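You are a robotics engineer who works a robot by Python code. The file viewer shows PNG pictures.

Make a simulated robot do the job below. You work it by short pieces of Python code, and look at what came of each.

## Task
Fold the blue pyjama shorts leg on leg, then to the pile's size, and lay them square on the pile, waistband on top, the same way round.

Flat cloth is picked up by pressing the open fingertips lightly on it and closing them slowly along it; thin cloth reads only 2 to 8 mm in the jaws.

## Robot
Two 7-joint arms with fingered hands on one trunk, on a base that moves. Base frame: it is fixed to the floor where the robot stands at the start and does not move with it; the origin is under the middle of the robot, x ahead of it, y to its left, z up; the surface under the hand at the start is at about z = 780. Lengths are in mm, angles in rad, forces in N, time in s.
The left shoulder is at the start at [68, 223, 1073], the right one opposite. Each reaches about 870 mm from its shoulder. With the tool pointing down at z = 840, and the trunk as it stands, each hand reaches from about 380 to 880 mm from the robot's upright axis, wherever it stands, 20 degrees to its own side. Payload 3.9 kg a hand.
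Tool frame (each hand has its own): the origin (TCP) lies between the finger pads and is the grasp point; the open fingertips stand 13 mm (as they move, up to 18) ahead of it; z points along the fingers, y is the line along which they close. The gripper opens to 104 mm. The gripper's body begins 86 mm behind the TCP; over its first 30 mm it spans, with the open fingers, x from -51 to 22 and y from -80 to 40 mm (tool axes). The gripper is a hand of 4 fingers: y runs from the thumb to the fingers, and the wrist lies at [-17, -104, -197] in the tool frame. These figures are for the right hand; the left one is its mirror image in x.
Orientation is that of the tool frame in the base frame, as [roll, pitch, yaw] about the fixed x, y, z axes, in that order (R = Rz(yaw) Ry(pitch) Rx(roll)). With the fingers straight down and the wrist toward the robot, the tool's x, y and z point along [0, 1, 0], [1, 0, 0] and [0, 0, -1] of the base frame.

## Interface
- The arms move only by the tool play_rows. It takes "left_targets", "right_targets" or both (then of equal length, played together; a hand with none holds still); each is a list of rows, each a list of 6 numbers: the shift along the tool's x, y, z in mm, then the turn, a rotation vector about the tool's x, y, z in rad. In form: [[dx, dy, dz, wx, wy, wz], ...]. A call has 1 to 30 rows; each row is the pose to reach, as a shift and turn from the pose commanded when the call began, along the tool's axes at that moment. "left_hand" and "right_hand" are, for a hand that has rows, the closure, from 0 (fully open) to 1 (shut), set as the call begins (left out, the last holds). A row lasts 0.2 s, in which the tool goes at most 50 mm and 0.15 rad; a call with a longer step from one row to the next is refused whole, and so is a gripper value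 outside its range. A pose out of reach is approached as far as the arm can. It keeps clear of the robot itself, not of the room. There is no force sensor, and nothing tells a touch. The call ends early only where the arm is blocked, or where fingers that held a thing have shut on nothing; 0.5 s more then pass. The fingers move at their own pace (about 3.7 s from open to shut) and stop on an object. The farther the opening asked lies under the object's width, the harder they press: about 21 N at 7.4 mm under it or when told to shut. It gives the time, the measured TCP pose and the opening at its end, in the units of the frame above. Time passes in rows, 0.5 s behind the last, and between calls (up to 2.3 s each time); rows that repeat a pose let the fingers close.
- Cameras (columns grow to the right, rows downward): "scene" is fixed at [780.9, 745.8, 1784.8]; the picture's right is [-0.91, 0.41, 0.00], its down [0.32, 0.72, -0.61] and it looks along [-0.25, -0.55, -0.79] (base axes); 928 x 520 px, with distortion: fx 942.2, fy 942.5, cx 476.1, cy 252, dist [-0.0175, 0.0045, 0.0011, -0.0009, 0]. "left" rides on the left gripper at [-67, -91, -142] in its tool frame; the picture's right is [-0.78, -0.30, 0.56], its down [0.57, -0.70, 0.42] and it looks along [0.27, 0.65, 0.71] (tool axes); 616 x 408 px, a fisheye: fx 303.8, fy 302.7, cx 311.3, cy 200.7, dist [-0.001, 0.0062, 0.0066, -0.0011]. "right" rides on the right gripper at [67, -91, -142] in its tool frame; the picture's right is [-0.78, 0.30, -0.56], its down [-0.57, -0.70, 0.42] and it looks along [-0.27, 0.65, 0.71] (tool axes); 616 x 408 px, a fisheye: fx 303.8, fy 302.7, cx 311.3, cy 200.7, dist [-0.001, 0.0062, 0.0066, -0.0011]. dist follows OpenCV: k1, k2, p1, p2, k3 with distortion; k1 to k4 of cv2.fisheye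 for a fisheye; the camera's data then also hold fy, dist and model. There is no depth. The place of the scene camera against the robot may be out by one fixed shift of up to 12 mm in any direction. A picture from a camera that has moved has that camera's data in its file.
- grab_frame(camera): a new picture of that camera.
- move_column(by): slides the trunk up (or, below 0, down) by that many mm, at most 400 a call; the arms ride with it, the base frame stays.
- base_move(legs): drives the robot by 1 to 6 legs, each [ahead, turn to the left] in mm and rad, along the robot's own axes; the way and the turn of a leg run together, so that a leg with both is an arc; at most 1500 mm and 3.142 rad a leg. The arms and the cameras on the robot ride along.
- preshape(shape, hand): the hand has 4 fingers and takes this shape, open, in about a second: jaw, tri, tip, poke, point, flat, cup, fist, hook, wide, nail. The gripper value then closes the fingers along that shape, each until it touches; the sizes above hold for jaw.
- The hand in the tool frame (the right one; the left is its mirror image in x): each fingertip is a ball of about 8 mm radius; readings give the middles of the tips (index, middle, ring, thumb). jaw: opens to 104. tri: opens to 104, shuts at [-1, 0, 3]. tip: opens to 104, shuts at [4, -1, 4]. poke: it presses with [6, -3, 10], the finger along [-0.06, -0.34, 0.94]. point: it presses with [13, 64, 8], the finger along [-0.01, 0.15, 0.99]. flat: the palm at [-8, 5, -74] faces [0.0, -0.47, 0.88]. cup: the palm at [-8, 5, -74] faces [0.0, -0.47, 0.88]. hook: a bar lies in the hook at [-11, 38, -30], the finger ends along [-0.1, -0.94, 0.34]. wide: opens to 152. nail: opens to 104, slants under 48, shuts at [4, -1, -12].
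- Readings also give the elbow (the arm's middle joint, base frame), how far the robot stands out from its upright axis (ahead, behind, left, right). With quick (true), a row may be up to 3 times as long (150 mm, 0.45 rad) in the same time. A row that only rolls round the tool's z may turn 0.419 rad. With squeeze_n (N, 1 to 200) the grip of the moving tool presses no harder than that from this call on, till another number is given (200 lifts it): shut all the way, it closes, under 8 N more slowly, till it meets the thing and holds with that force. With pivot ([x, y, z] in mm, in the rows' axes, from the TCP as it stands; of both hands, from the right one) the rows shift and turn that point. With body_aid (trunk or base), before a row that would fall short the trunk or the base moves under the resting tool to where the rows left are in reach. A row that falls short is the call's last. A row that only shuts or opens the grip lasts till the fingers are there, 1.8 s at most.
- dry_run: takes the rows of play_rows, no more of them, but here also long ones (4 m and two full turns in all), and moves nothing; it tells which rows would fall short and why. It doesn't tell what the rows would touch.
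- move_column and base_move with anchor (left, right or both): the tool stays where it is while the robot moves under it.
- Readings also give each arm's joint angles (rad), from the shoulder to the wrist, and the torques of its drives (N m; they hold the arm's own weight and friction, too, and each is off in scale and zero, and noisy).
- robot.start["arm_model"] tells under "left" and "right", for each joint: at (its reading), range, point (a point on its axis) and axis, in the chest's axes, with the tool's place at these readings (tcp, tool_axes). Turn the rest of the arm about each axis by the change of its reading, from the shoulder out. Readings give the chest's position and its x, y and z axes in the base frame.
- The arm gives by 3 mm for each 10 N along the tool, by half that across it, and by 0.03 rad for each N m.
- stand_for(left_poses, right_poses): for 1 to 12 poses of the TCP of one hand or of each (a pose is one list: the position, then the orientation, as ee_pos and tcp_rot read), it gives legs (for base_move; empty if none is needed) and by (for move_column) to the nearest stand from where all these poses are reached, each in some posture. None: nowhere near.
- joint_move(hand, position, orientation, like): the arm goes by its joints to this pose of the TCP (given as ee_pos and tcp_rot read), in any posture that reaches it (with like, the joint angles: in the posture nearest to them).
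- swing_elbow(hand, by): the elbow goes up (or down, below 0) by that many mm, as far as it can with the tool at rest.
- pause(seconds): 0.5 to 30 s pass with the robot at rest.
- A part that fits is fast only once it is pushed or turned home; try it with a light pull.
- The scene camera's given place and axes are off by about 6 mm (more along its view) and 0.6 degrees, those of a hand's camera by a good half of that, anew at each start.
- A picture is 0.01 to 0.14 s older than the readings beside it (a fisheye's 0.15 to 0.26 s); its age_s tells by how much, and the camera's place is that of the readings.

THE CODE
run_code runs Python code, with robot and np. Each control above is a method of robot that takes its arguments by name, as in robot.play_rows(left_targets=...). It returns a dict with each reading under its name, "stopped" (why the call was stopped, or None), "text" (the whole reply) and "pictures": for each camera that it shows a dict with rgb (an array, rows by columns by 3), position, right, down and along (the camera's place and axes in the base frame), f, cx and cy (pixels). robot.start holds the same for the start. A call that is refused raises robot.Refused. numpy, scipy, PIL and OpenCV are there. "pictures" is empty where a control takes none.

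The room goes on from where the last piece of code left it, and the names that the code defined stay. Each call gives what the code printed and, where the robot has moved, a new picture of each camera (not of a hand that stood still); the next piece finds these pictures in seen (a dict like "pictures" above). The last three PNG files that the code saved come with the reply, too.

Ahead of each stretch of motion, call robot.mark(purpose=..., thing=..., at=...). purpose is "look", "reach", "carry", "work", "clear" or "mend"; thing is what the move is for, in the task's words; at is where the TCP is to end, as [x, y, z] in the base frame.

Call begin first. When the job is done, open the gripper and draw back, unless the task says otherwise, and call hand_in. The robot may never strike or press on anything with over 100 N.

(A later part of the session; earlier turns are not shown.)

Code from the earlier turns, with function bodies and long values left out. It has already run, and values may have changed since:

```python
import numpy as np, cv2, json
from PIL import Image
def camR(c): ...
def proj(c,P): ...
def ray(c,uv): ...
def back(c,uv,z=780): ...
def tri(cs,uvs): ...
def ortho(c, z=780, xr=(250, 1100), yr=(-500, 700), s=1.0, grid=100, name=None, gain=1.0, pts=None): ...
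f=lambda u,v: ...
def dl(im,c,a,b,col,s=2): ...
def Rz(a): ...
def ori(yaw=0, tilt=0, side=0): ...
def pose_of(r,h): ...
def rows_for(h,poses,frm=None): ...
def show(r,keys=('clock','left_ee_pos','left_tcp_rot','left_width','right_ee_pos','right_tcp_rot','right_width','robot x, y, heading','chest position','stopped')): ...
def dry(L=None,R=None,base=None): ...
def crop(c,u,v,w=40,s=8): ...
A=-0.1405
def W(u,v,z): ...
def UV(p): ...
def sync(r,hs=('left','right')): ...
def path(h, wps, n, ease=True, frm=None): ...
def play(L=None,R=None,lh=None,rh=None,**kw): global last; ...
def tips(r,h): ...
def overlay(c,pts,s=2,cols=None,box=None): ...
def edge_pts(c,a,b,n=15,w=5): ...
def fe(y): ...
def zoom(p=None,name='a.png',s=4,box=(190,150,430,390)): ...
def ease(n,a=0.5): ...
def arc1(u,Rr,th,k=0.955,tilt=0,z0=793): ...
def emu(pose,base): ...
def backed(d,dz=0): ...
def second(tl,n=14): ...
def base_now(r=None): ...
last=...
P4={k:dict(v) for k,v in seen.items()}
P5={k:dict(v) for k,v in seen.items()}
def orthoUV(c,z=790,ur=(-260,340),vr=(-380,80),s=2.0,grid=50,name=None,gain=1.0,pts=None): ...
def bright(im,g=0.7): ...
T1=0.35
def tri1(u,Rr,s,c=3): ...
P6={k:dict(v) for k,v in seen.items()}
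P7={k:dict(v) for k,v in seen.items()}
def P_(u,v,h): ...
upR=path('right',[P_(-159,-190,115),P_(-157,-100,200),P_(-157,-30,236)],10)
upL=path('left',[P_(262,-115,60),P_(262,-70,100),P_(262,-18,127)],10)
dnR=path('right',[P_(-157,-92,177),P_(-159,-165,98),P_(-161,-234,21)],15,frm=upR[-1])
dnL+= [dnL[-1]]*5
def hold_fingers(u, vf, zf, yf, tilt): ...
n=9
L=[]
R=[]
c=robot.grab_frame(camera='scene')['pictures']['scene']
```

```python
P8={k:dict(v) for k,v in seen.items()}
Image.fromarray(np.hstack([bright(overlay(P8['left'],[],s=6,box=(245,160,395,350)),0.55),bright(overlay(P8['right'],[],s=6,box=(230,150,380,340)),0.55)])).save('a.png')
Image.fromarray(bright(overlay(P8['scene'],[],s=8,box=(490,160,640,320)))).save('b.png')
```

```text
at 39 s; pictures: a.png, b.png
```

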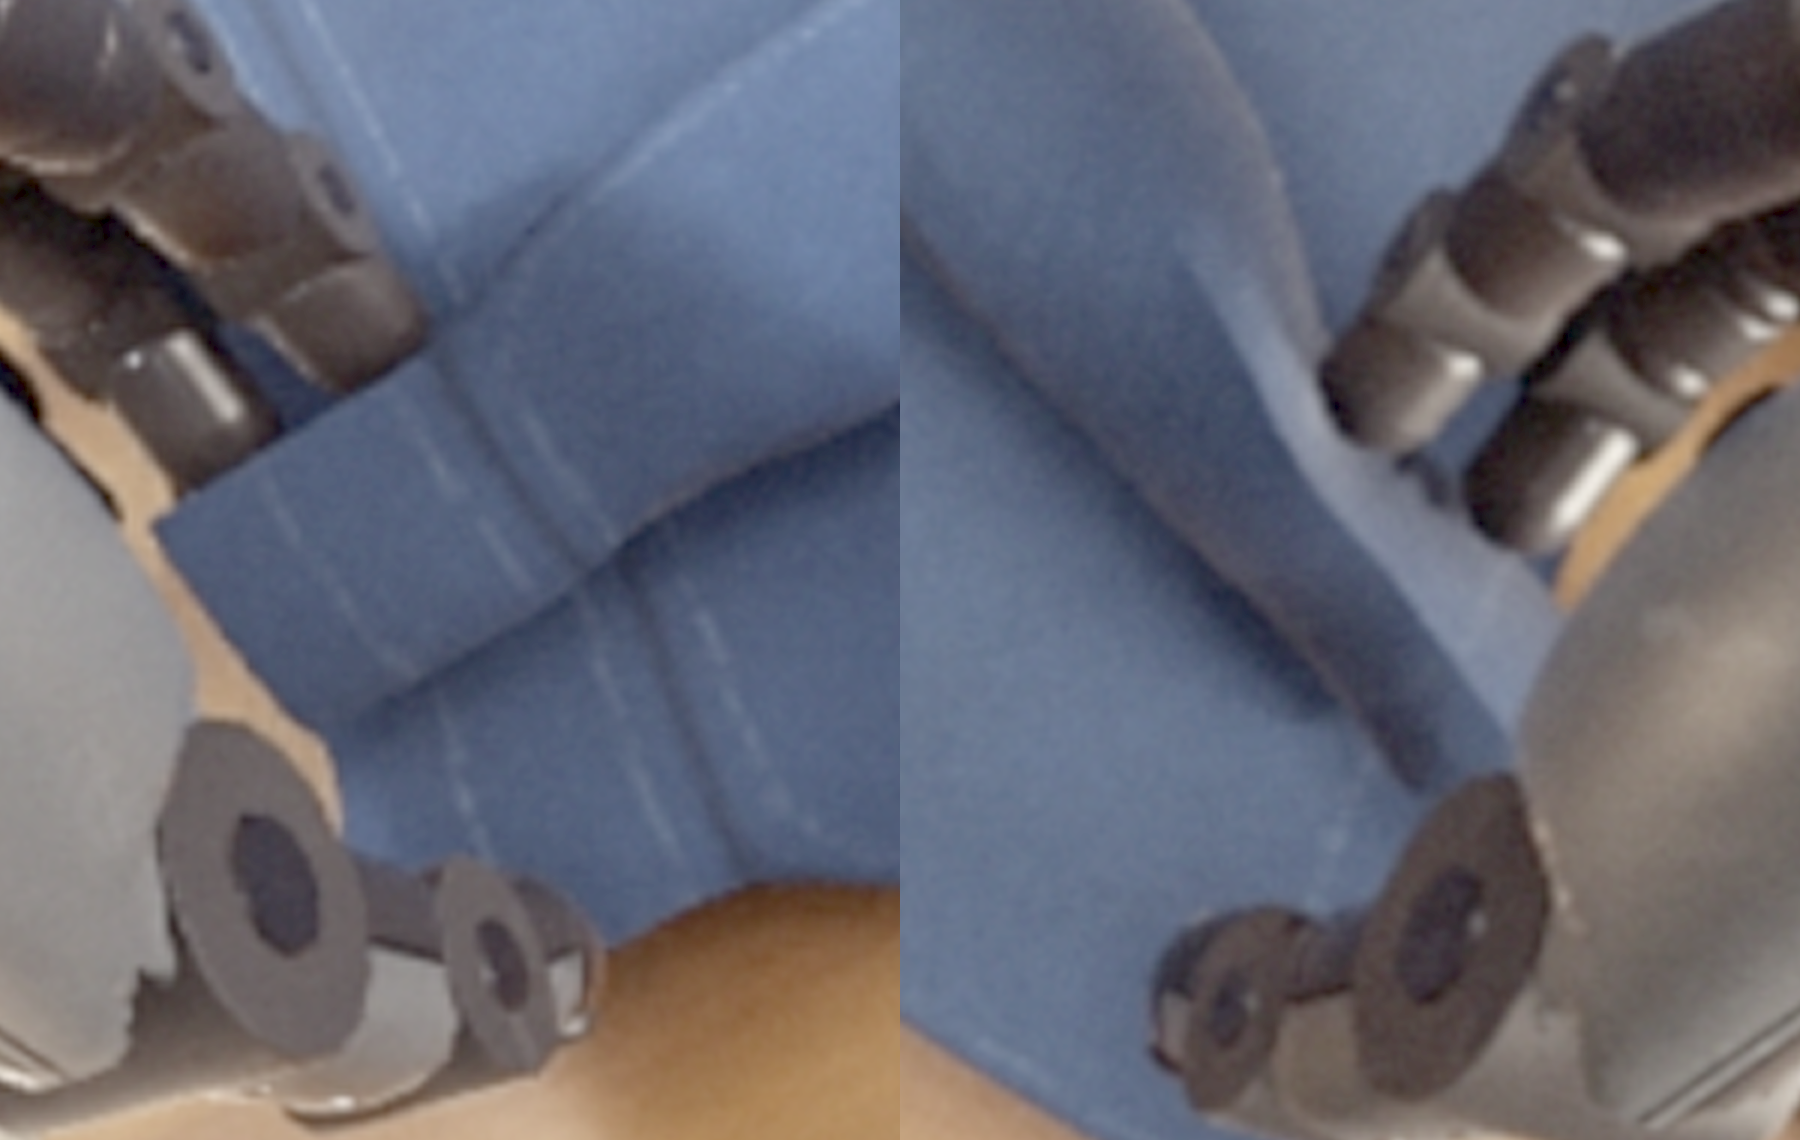

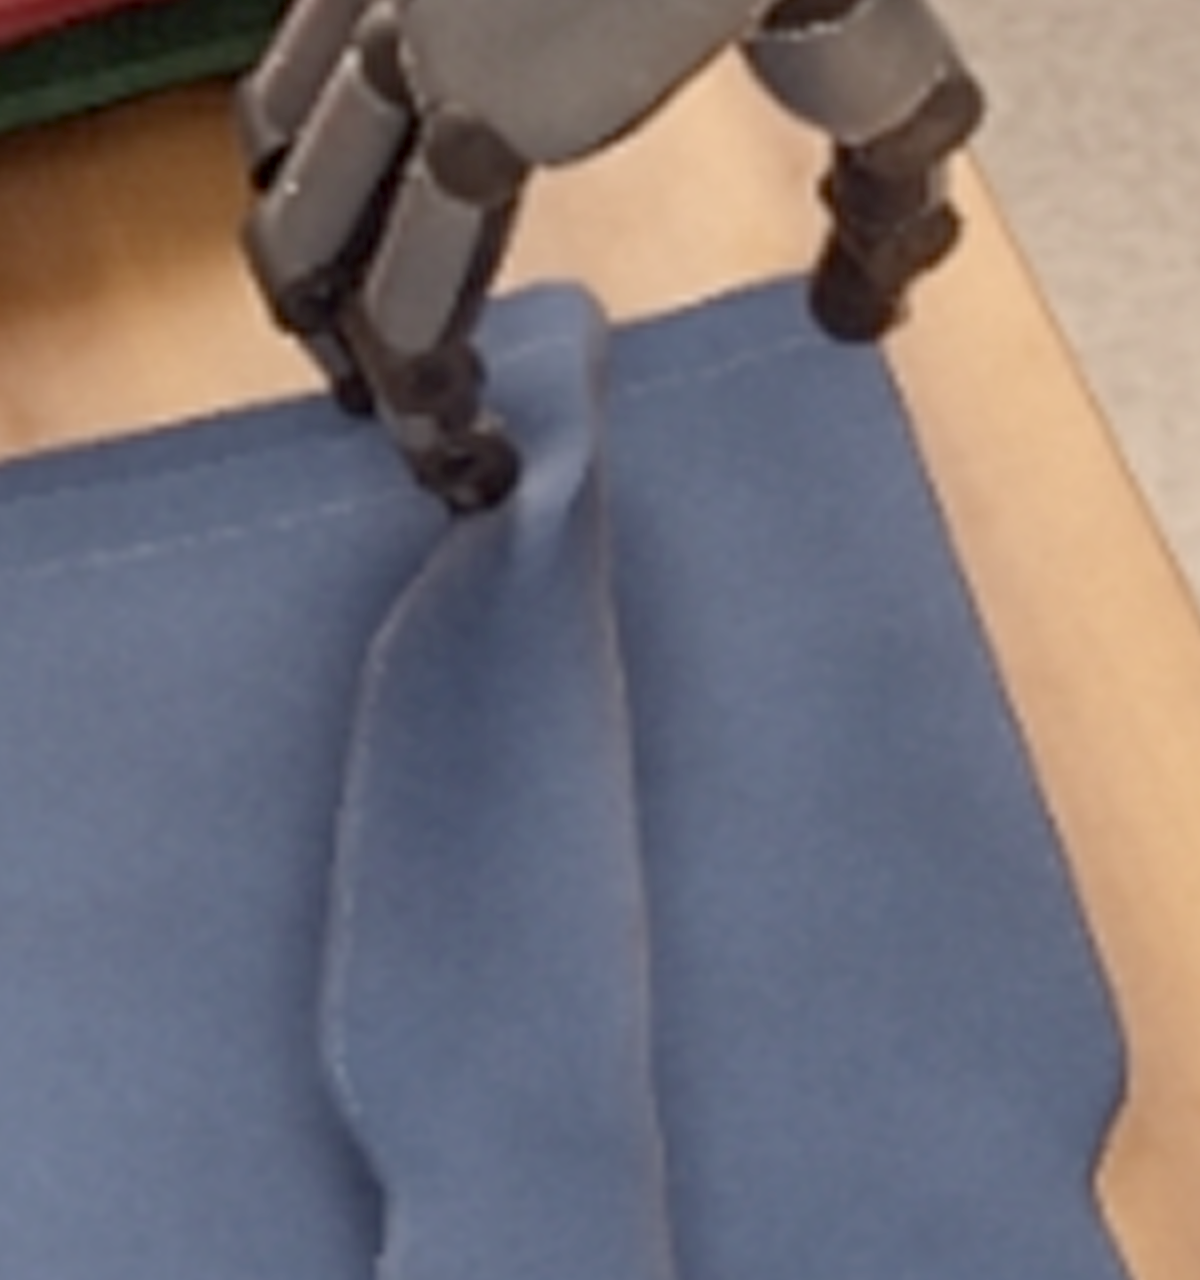

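```python
L=path('left',[hold_fingers(261,-175,808,35,-0.15),hold_fingers(260,-205,816,35,-0.15)],10)
R=path('right',[hold_fingers(-158,-208,826,35,-0.18),hold_fingers(-110,-165,836,35,-0.22),hold_fingers(-60,-140,824,35,-0.25)],10)
print(dry(L,R)['text'])
robot.mark(purpose="mend",thing="turn out the curled side seam of the blue pyjama shorts",at=L[-1][0].round().tolist())
r=play(L,R)
c=robot.grab_frame(camera='scene')['pictures']['scene']
orthoUV(c,z=795,name='c.png',gain=1.3);
```

```text
every row is in reach
left fingertips at the last pose, as now bent (base frame): [[442.0, 439.0, 816.0], [446.0, 460.0, 816.0], [450.0, 482.0, 820.0], [375.0, 459.0, 827.0]]
right fingertips at the last pose, as now bent (base frame): [[465.0, 133.0, 824.0], [462.0, 112.0, 824.0], [460.0, 90.0, 828.0], [396.0, 132.0, 842.0]]
left pos [411.6 454.4 825. ] err [ 0.8  0.5 -0.2] rot err [-0.    -0.003  0.001] w 54.5
   tips [[444.5, 439.9, 816.1], [446.4, 459.9, 816.2], [450.7, 483.2, 819.8], [376.5, 459.0, 826.7]] tq [3.93, 8.65, 9.06, 1.79, -0.88, 0.65, -0.05]
right pos [431.9 127.3 835.7] err [ 0.5 -0.5 -0.8] rot err [-0.001  0.004 -0.   ] w 53.2
   tips [[465.1, 131.9, 822.5], [463.0, 112.0, 823.4], [460.7, 90.2, 826.8], [396.3, 132.2, 841.1]] tq [12.76, 5.27, 6.23, -3.77, 0.12, -0.15, -0.14]
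t 42.0 stopped None
at 42 s; pictures: scene, right, left, c.png
```

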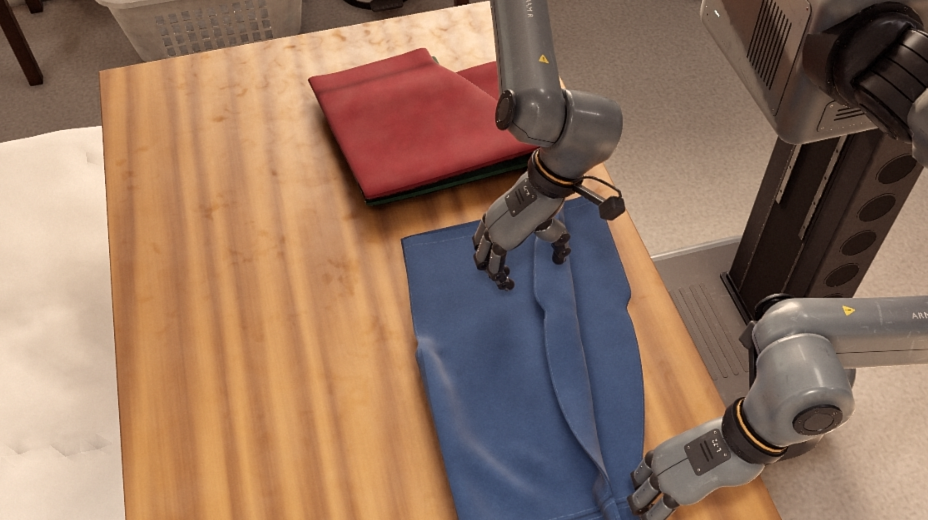

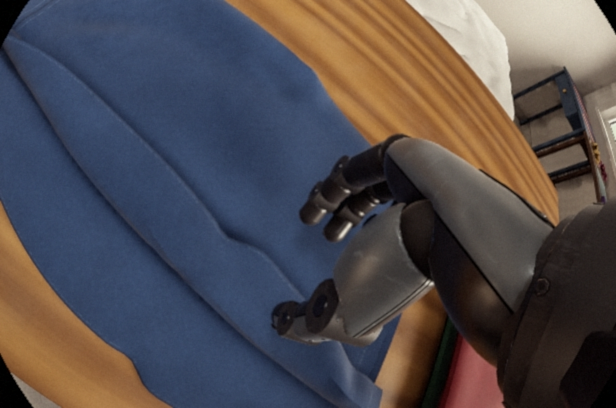

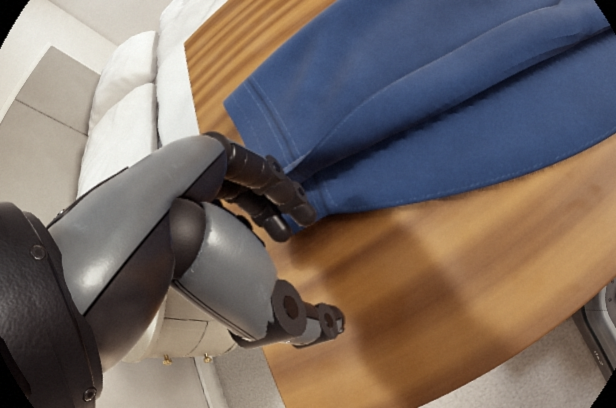

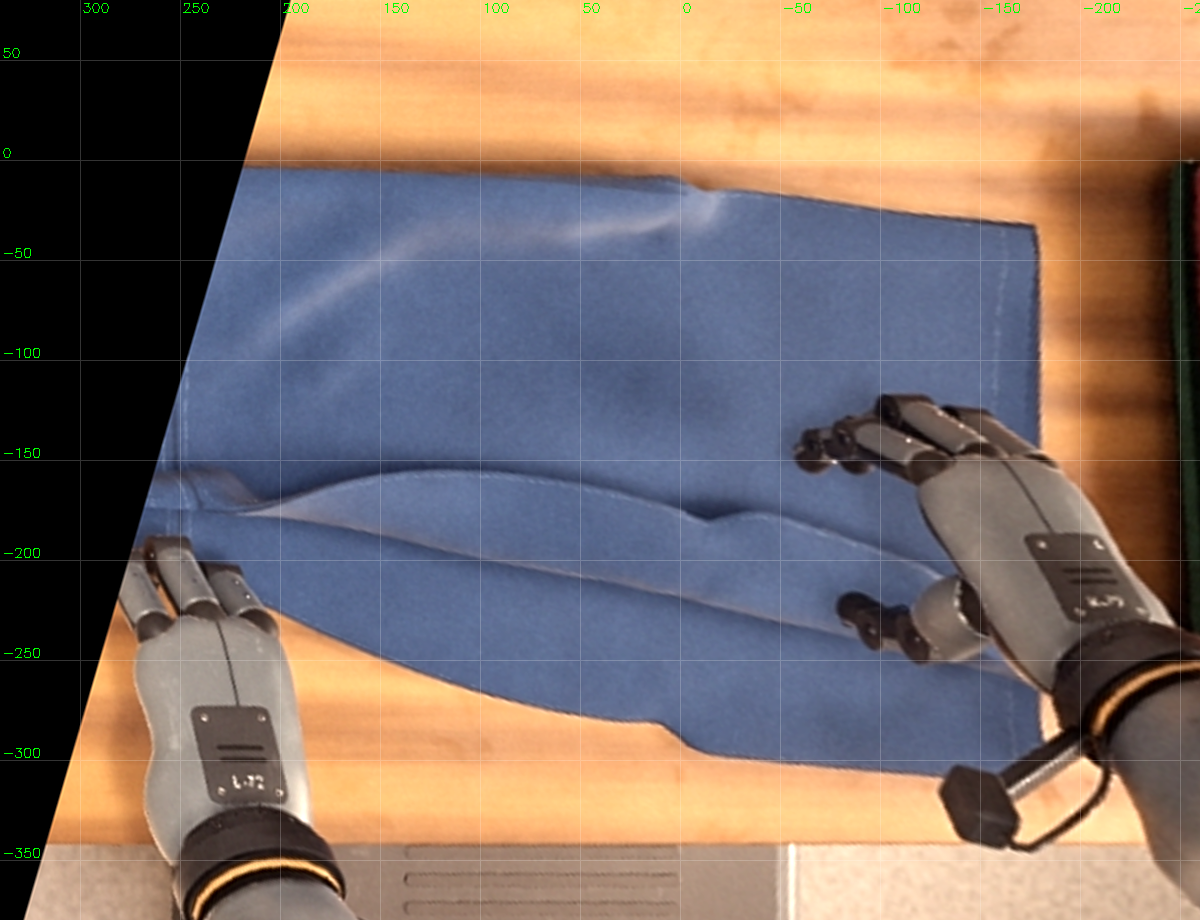

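```python
P9={k:dict(v) for k,v in seen.items()}
p,e=tri([P9['scene'],P9['right']],[(545.5,310),(226,237)]);print(UV(p),p[2],e)
p,e=tri([P9['scene'],P9['right']],[(631,305),(137,366)]);print(UV(p),p[2],e)
p,e=tri([P9['scene'],P9['right']],[(402,239),(393,180)]);print(UV(p),p[2],e)
Image.fromarray(bright(overlay(P9['right'],[],s=4,box=(0,20,400,408)),0.6)).save('a.png')
Image.fromarray(bright(overlay(P9['left'],[],s=4,box=(216,0,616,260)),0.6)).save('b.png')
Image.fromarray(bright(overlay(P9['scene'],[],s=5,box=(480,190,680,520)),0.6)).save('c.png')
```

```text
[ -13.3650273 -180.7695714] 798.032243564451 [1.0, 1.0]
[  -8.3676954  -296.64269921] 766.8228866022118 [2.9, 2.9]
[-142.83547593  -35.17754837] 798.9023463804795 [23.8, 23.8]
at 42 s; pictures: a.png, b.png, c.png
```

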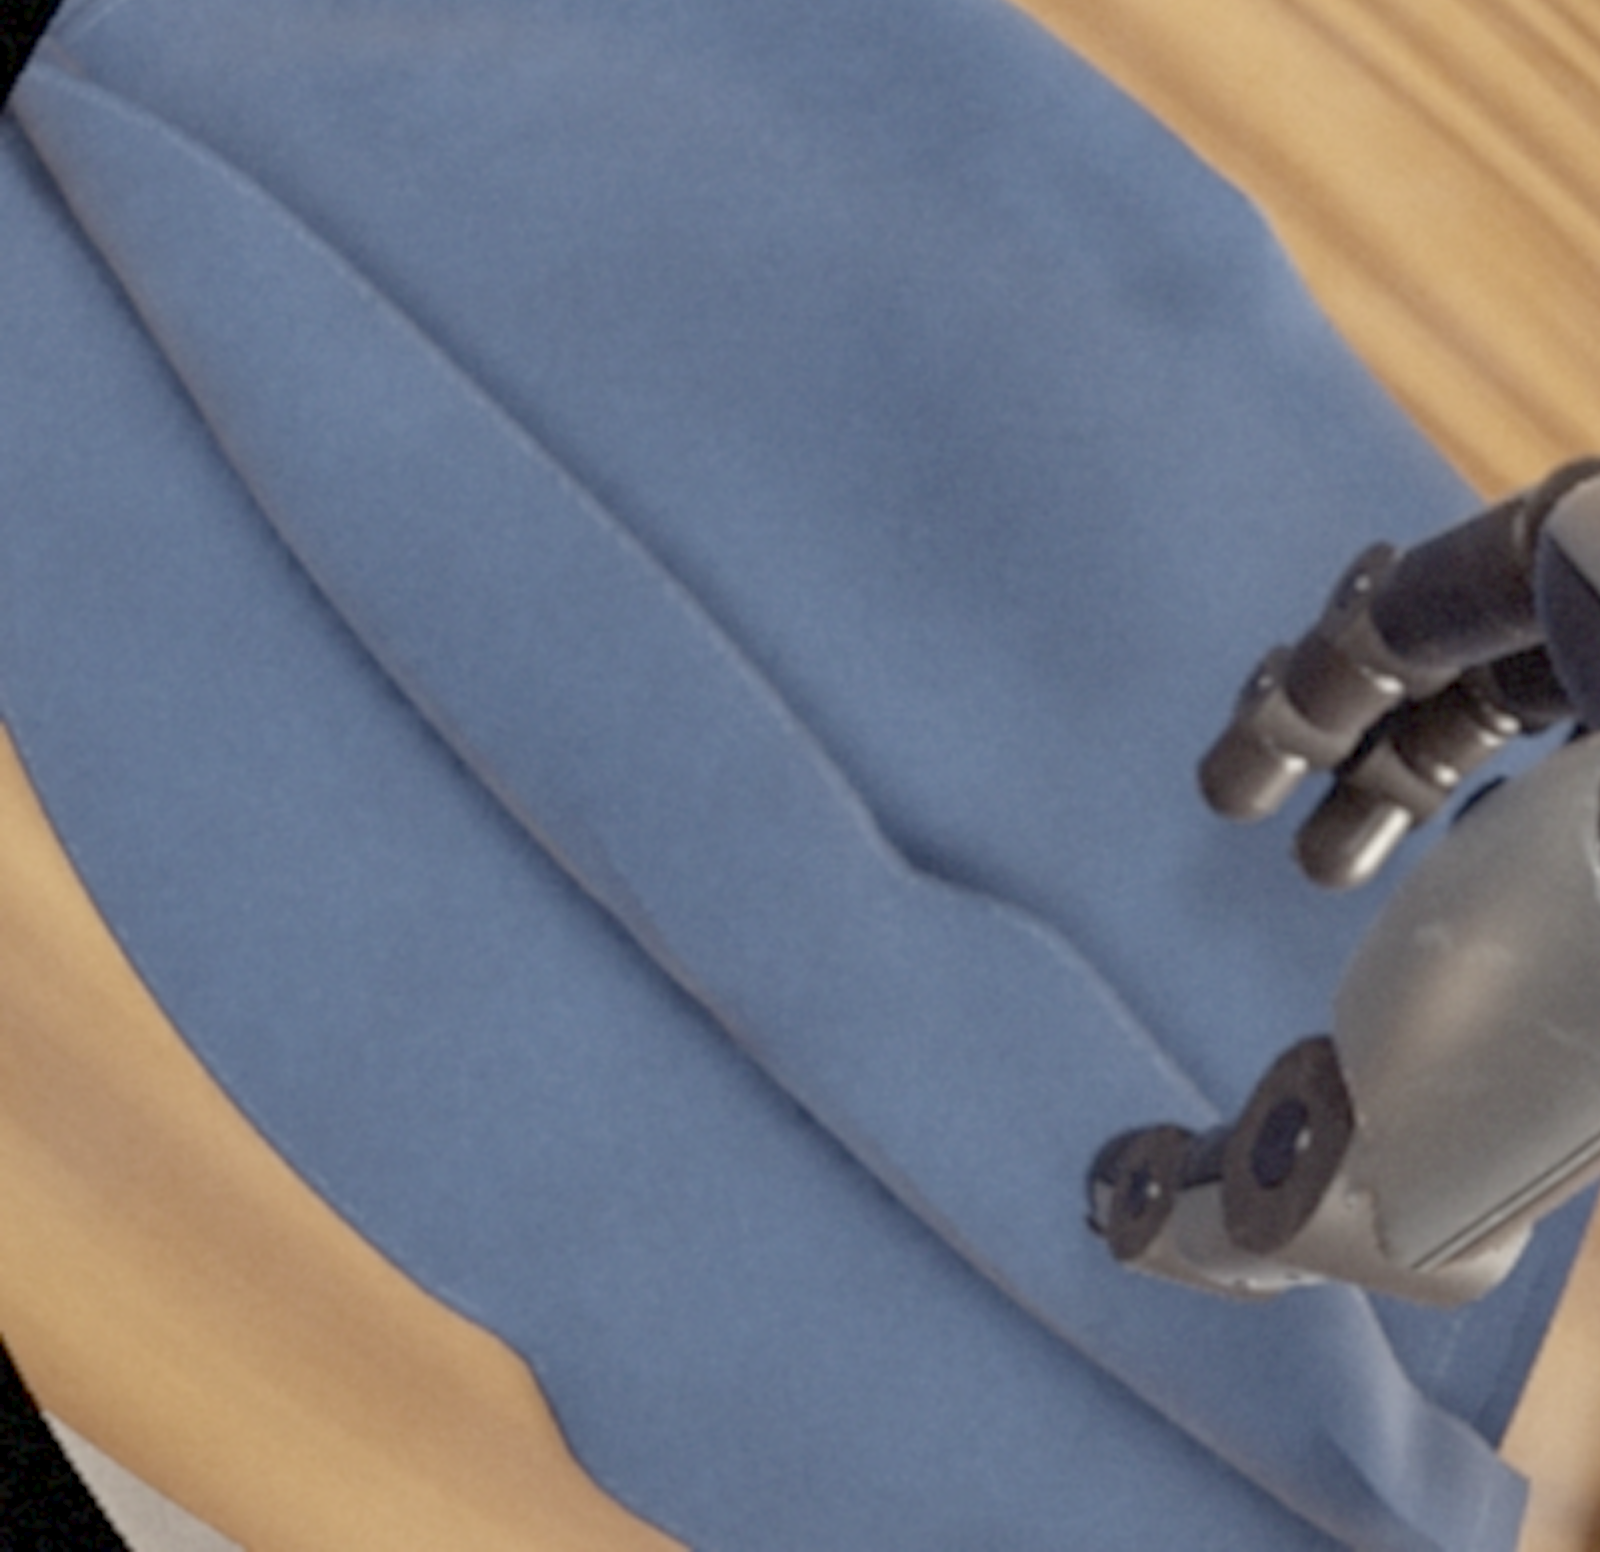

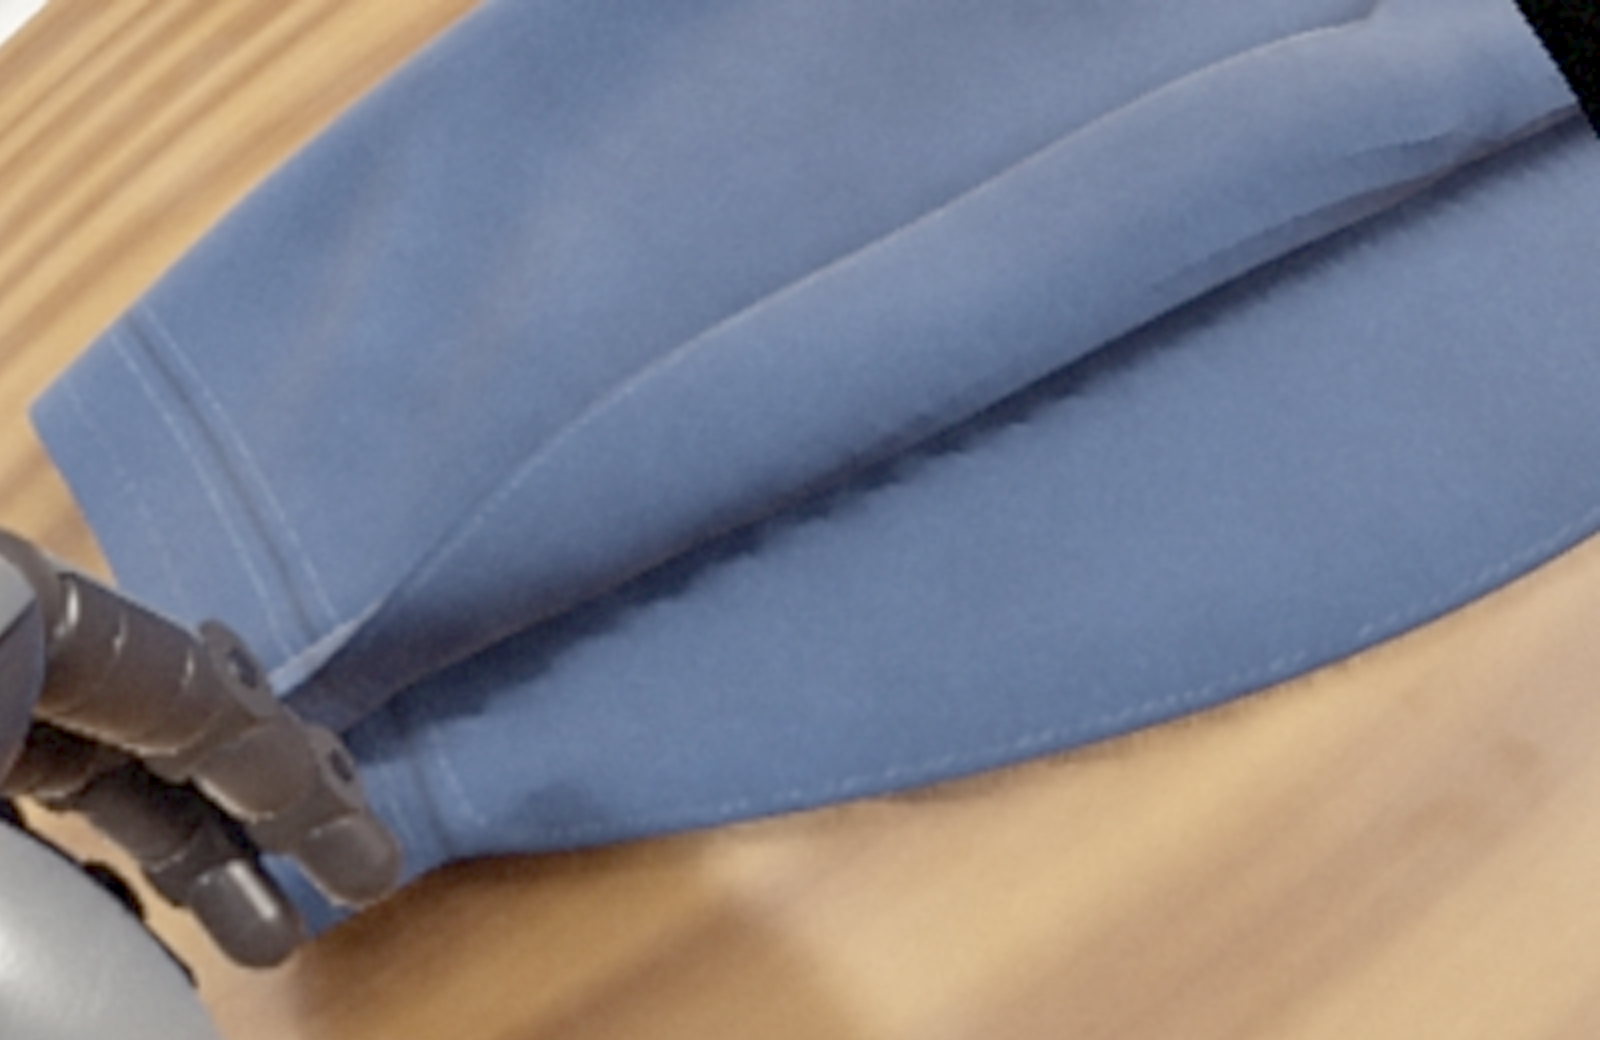

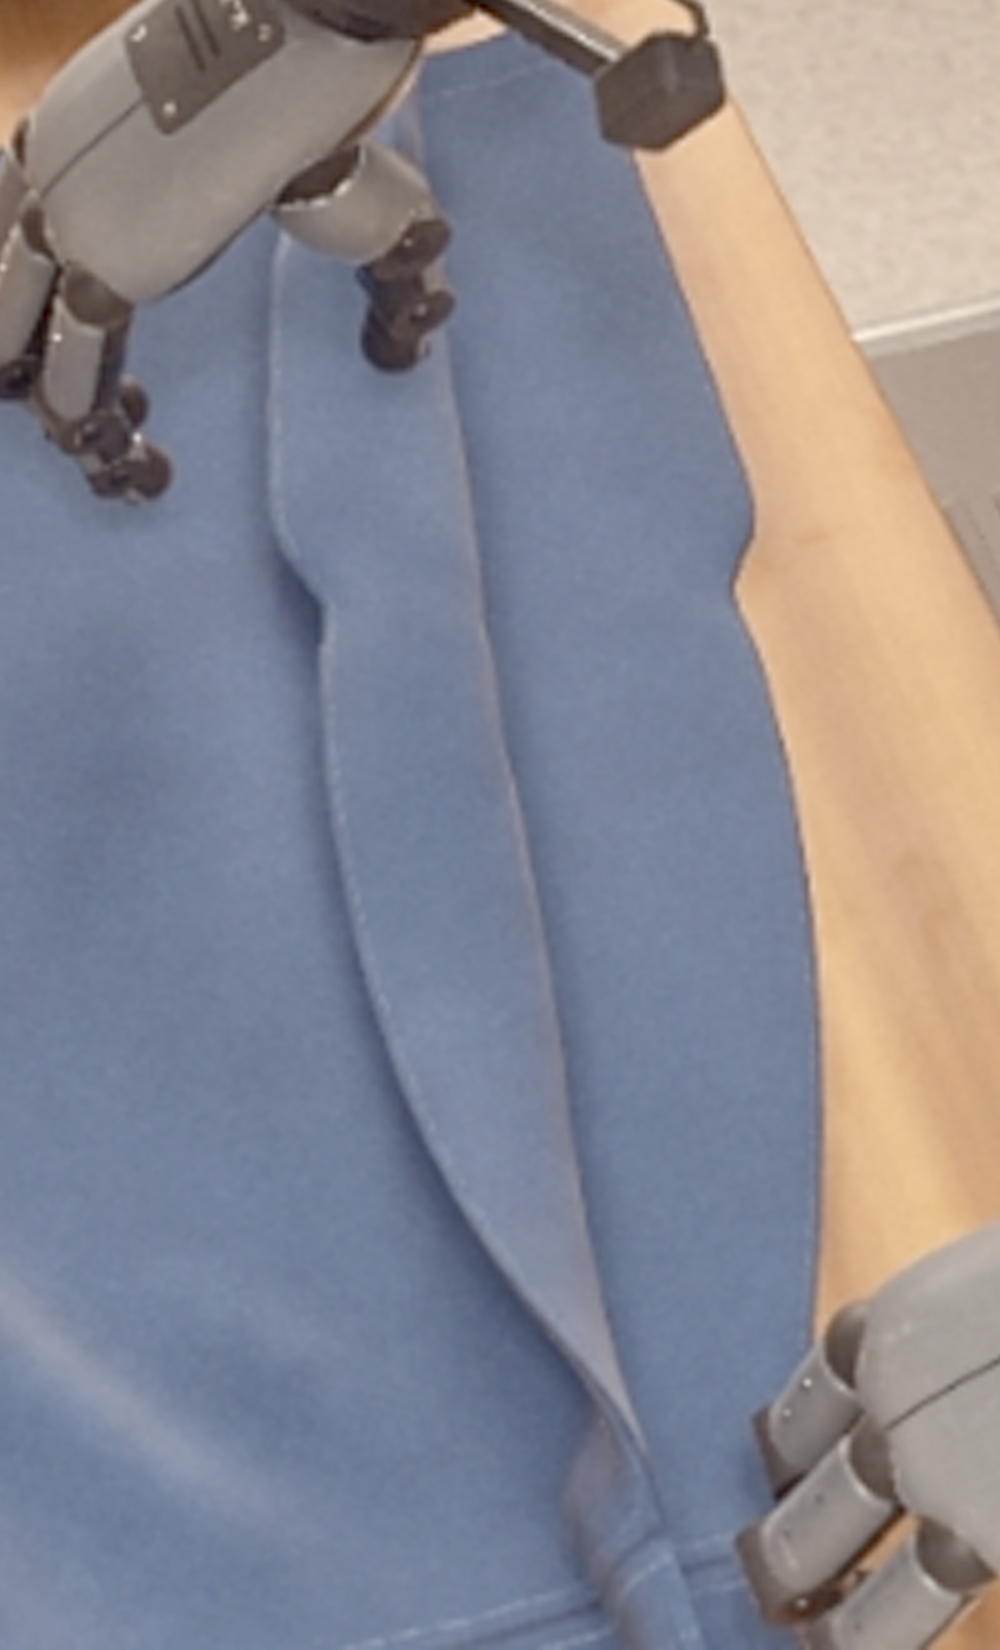

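```python
TS=-0.25
L1=path('left',[hold_fingers(235,-205,850,35,-0.2),hold_fingers(165,-145,852,35,TS),hold_fingers(135,-125,822,35,TS),hold_fingers(135,-135,801,35,TS)],11)
R1=path('right',[hold_fingers(-72,-148,815,35,TS),hold_fingers(-75,-160,800,35,TS)],11)
L2=path('left',[hold_fingers(135,-195,801,35,TS),hold_fingers(135,-240,803,35,TS),hold_fingers(135,-268,812,35,TS)],13,frm=L1[-1])
R2=path('right',[hold_fingers(-75,-235,800,35,TS),hold_fingers(-75,-290,803,35,TS),hold_fingers(-75,-320,812,35,TS)],13,frm=R1[-1])
L=L1+L2;R=R1+R2
t=dry(L,R)['text'];print(t)
if t.startswith('every'):
    robot.mark(purpose="mend",thing="turn out the curled side seam of the blue pyjama shorts",at=R[-1][0].round().tolist())
    r=play(L,R)
    c=robot.grab_frame(camera='scene')['pictures']['scene']
    orthoUV(c,z=795,name='c.png',gain=1.3);
```

```text
left hand would fall short: row 23, 24 (row 23: joint 1, 4 at its end (1 is at the shoulder); short by 10.0 mm and 0.0 rad; another posture of the arm reaches the last pose; with body_aid the robot looks for a place from which the rows are in reach)
left fingertips at the last pose, as now bent (base frame): [[364.0, 324.0, 812.0], [367.0, 345.0, 812.0], [371.0, 367.0, 816.0], [297.0, 344.0, 830.0]]
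right fingertips at the last pose, as now bent (base frame): [[285.0, 143.0, 812.0], [282.0, 122.0, 812.0], [280.0, 100.0, 816.0], [216.0, 143.0, 830.0]]
at 42 s; pictures: scene
```

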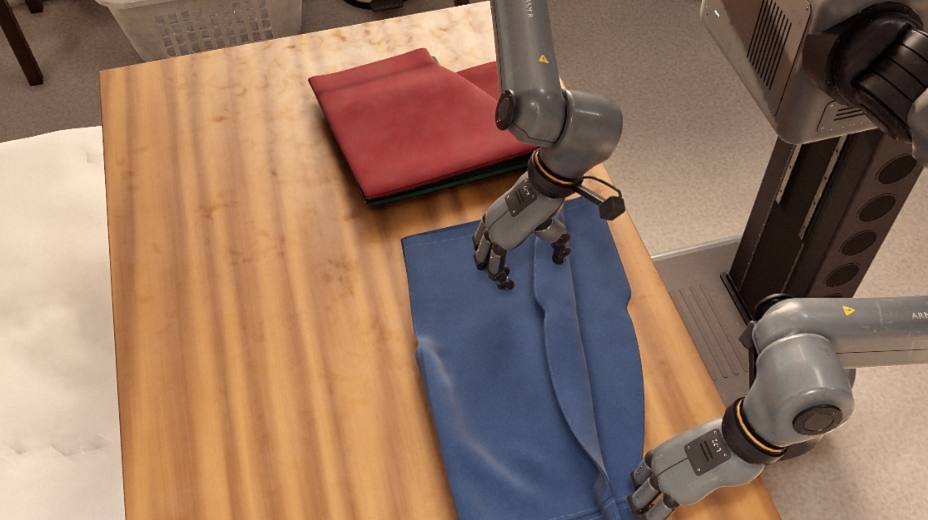

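```python
L2=path('left',[hold_fingers(135,-195,801,35,-0.32),hold_fingers(135,-240,803,35,-0.40),hold_fingers(135,-264,812,35,-0.46)],13,frm=L1[-1])
L=L1+L2;R=R1+R2
t=dry(L,R)['text'];print(t)
if t.startswith('every'):
    robot.mark(purpose="mend",thing="turn out the curled side seam of the blue pyjama shorts",at=R[-1][0].round().tolist())
    r=play(L,R)
    c=robot.grab_frame(camera='scene')['pictures']['scene']
    orthoUV(c,z=795,name='c.png',gain=1.3);
```

```text
every row is in reach
left fingertips at the last pose, as now bent (base frame): [[367.0, 324.0, 812.0], [370.0, 344.0, 812.0], [375.0, 366.0, 815.0], [306.0, 342.0, 844.0]]
right fingertips at the last pose, as now bent (base frame): [[285.0, 143.0, 812.0], [282.0, 122.0, 812.0], [280.0, 100.0, 816.0], [216.0, 143.0, 830.0]]
left pos [339.5 338.2 830.4] err [ 0.3  0.4 -0.7] rot err [-0.    -0.002 -0.001] w 54.5
   tips [[366.6, 324.7, 811.7], [370.0, 344.2, 811.7], [375.4, 367.4, 814.8], [306.6, 342.6, 842.9]] tq [4.43, 7.59, 7.54, 0.28, -0.88, 0.34, 0.0]
right pos [250.7 137.4 823.9] err [-0.4 -0.8 -0.6] rot err [-0.003 -0.002 -0.   ] w 53.2
   tips [[284.0, 141.9, 810.9], [281.9, 122.0, 811.8], [279.6, 100.3, 815.3], [215.1, 142.3, 829.1]] tq [9.23, 5.22, 6.23, -3.67, 0.09, 0.07, -0.25]
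t 47.2 stopped None
at 47 s; pictures: scene, right, left, c.png
```

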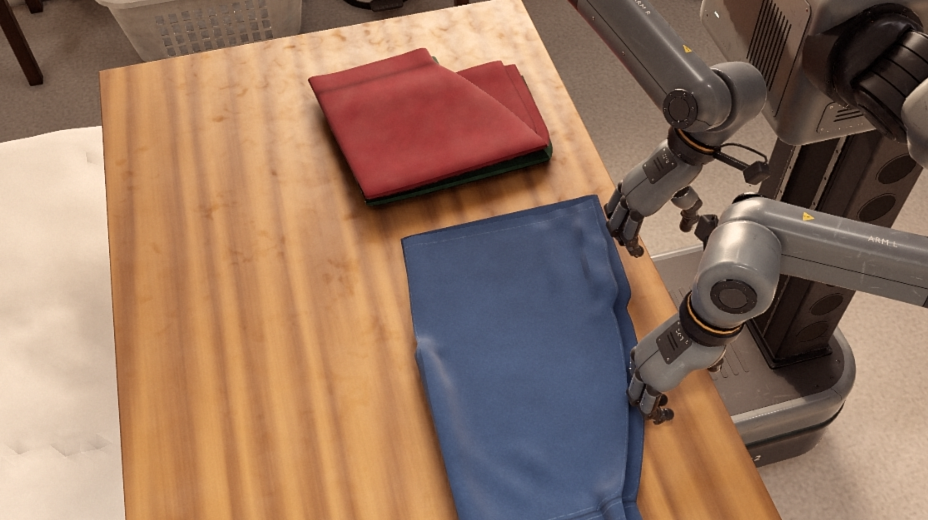

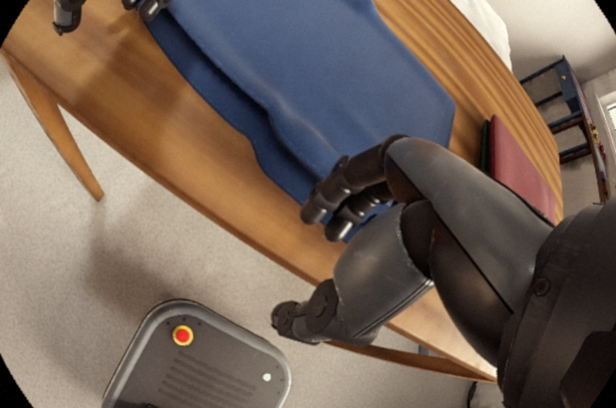

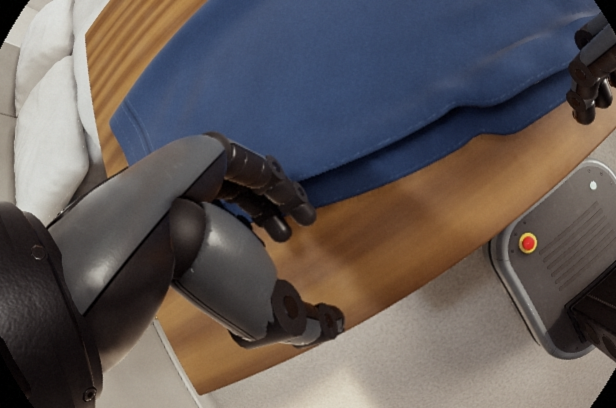

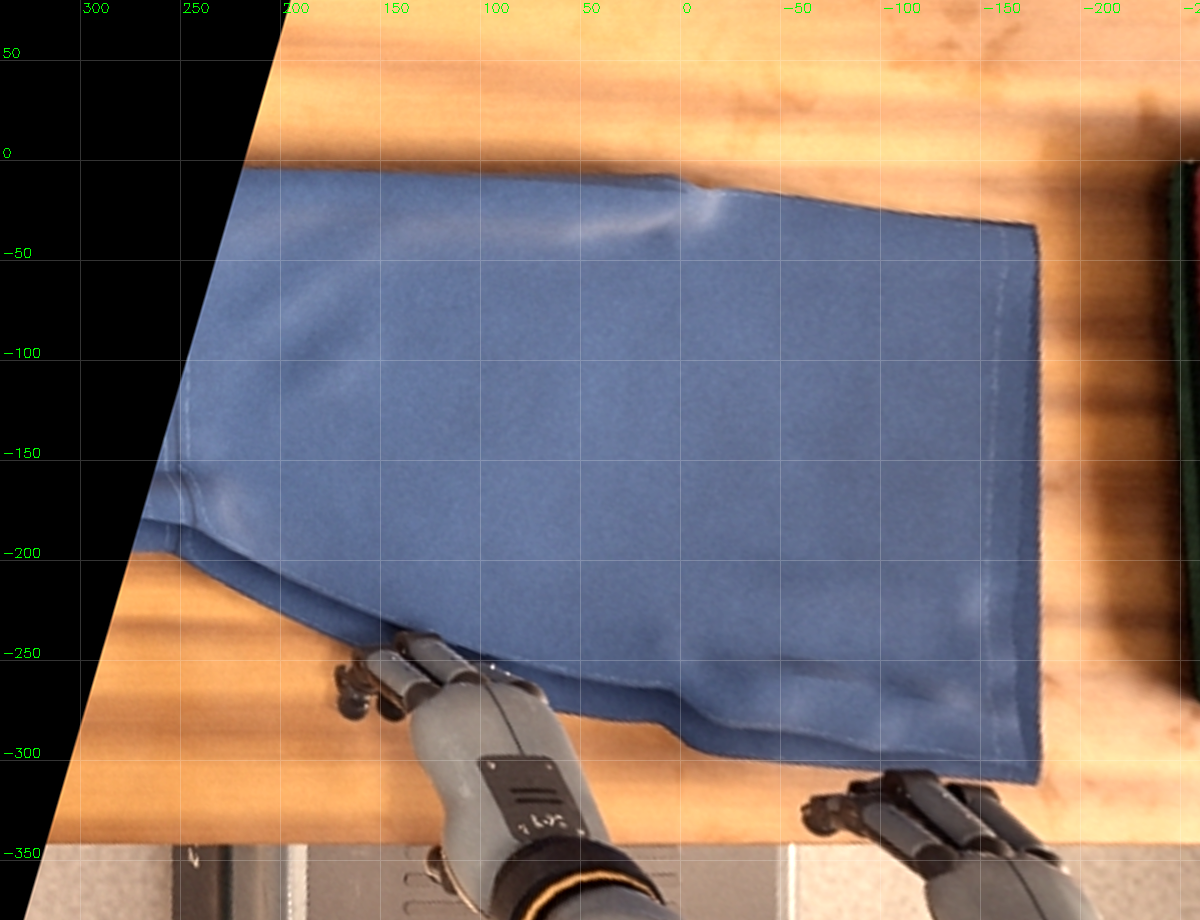

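```python
P10={k:dict(v) for k,v in seen.items()}
YP=A+np.pi/2; YM=A-np.pi/2
Rpark=path('right',[(W(-150,-340,900),ori(A+0.3,-0.2)),(W(-380,-270,960),ori(A+0.9,0))],12)
for nm,Y,sg in(('fingers outside',YP,1),('thumb outside',YM,-1)):
  for tl in(0.0,0.35,0.7):
    L=path('left',[(W(200,-240,900),ori(A+sg*0.6,-0.2)),(W(270,-95,860),ori(Y))],12)
    L+=[(W(270,-95,793),ori(Y)),(W(246,-95,793),ori(Y)),(W(140,-95,920),ori(Y)),(W(27,-95,1010),ori(Y,sg*tl/2)),(W(-80,-95,905),ori(Y,sg*tl)),(W(-181,-95,815),ori(Y,sg*tl)),(W(-210,-95,822),ori(Y,-sg*0.25)),(W(-270,-95,822),ori(Y,-sg*0.35))]
    R=Rpark+[Rpark[-1]]*8
    print(nm,tl,dry(L,R)['text'].split('left fingertips')[0])
orthoUV(P10['left'],z=795,name='c.png',gain=1.2,ur=(-200,400));
```

```text
fingers outside 0.0 right hand would fall short: row 12, 13, 14, 15, 16, 17, 18, 19, 20 (row 12: joint 7 at its end (1 is at the shoulder); short by 20.0 mm and 0.052 rad; another posture of the arm reaches the last pose; with body_aid the robot looks for a place from which the rows are in reach)

fingers outside 0.35 left hand would fall short: row 18, 19 (row 18: the arm would meet the other arm; short by 52.0 mm and 0.0 rad; another posture of the arm reaches the last pose; with body_aid the robot looks for a place from which the rows are in reach)
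right hand would fall short: row 12, 13, 14, 15, 16, 17, 18, 19, 20 (row 12: joint 7 at its end (1 is at the shoulder); short by 20.0 mm and 0.052 rad; another posture of the arm reaches the last pose; with body_aid the robot looks for a place from which the rows are in reach)

fingers outside 0.7 left hand would fall short: row 18, 19, 20 (row 18: the arm would meet the other arm; short by 68.0 mm and 0.0 rad; another posture of the arm reaches the last pose; with body_aid the robot looks for a place from which the rows are in reach)
right hand would fall short: row 12, 13, 14, 15, 16, 17, 18, 19, 20 (row 12: joint 7 at its end (1 is at the shoulder); short by 20.0 mm and 0.052 rad; another posture of the arm reaches the last pose; with body_aid the robot looks for a place from which the rows are in reach)

thumb outside 0.0 right hand would fall short: row 12, 13, 14, 15, 16, 17, 18, 19, 20 (row 12: joint 7 at its end (1 is at the shoulder); short by 20.0 mm and 0.052 rad; another posture of the arm reaches the last pose; with body_aid the robot looks for a place from which the rows are in reach)

thumb outside 0.35 right hand would fall short: row 12, 13, 14, 15, 16, 17, 18, 19, 20 (row 12: joint 7 at its end (1 is at the shoulder); short by 20.0 mm and 0.052 rad; another posture of the arm reaches the last pose; with body_aid the robot looks for a place from which the rows are in reach)

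thumb outside 0.7 right hand would fall short: row 12, 13, 14, 15, 16, 17, 18, 19, 20 (row 12: joint 7 at its end (1 is at the shoulder); short by 20.0 mm and 0.052 rad; another posture of the arm reaches the last pose; with body_aid the robot looks for a place from which the rows are in reach)
at 47 s; pictures: scene, c.png
```

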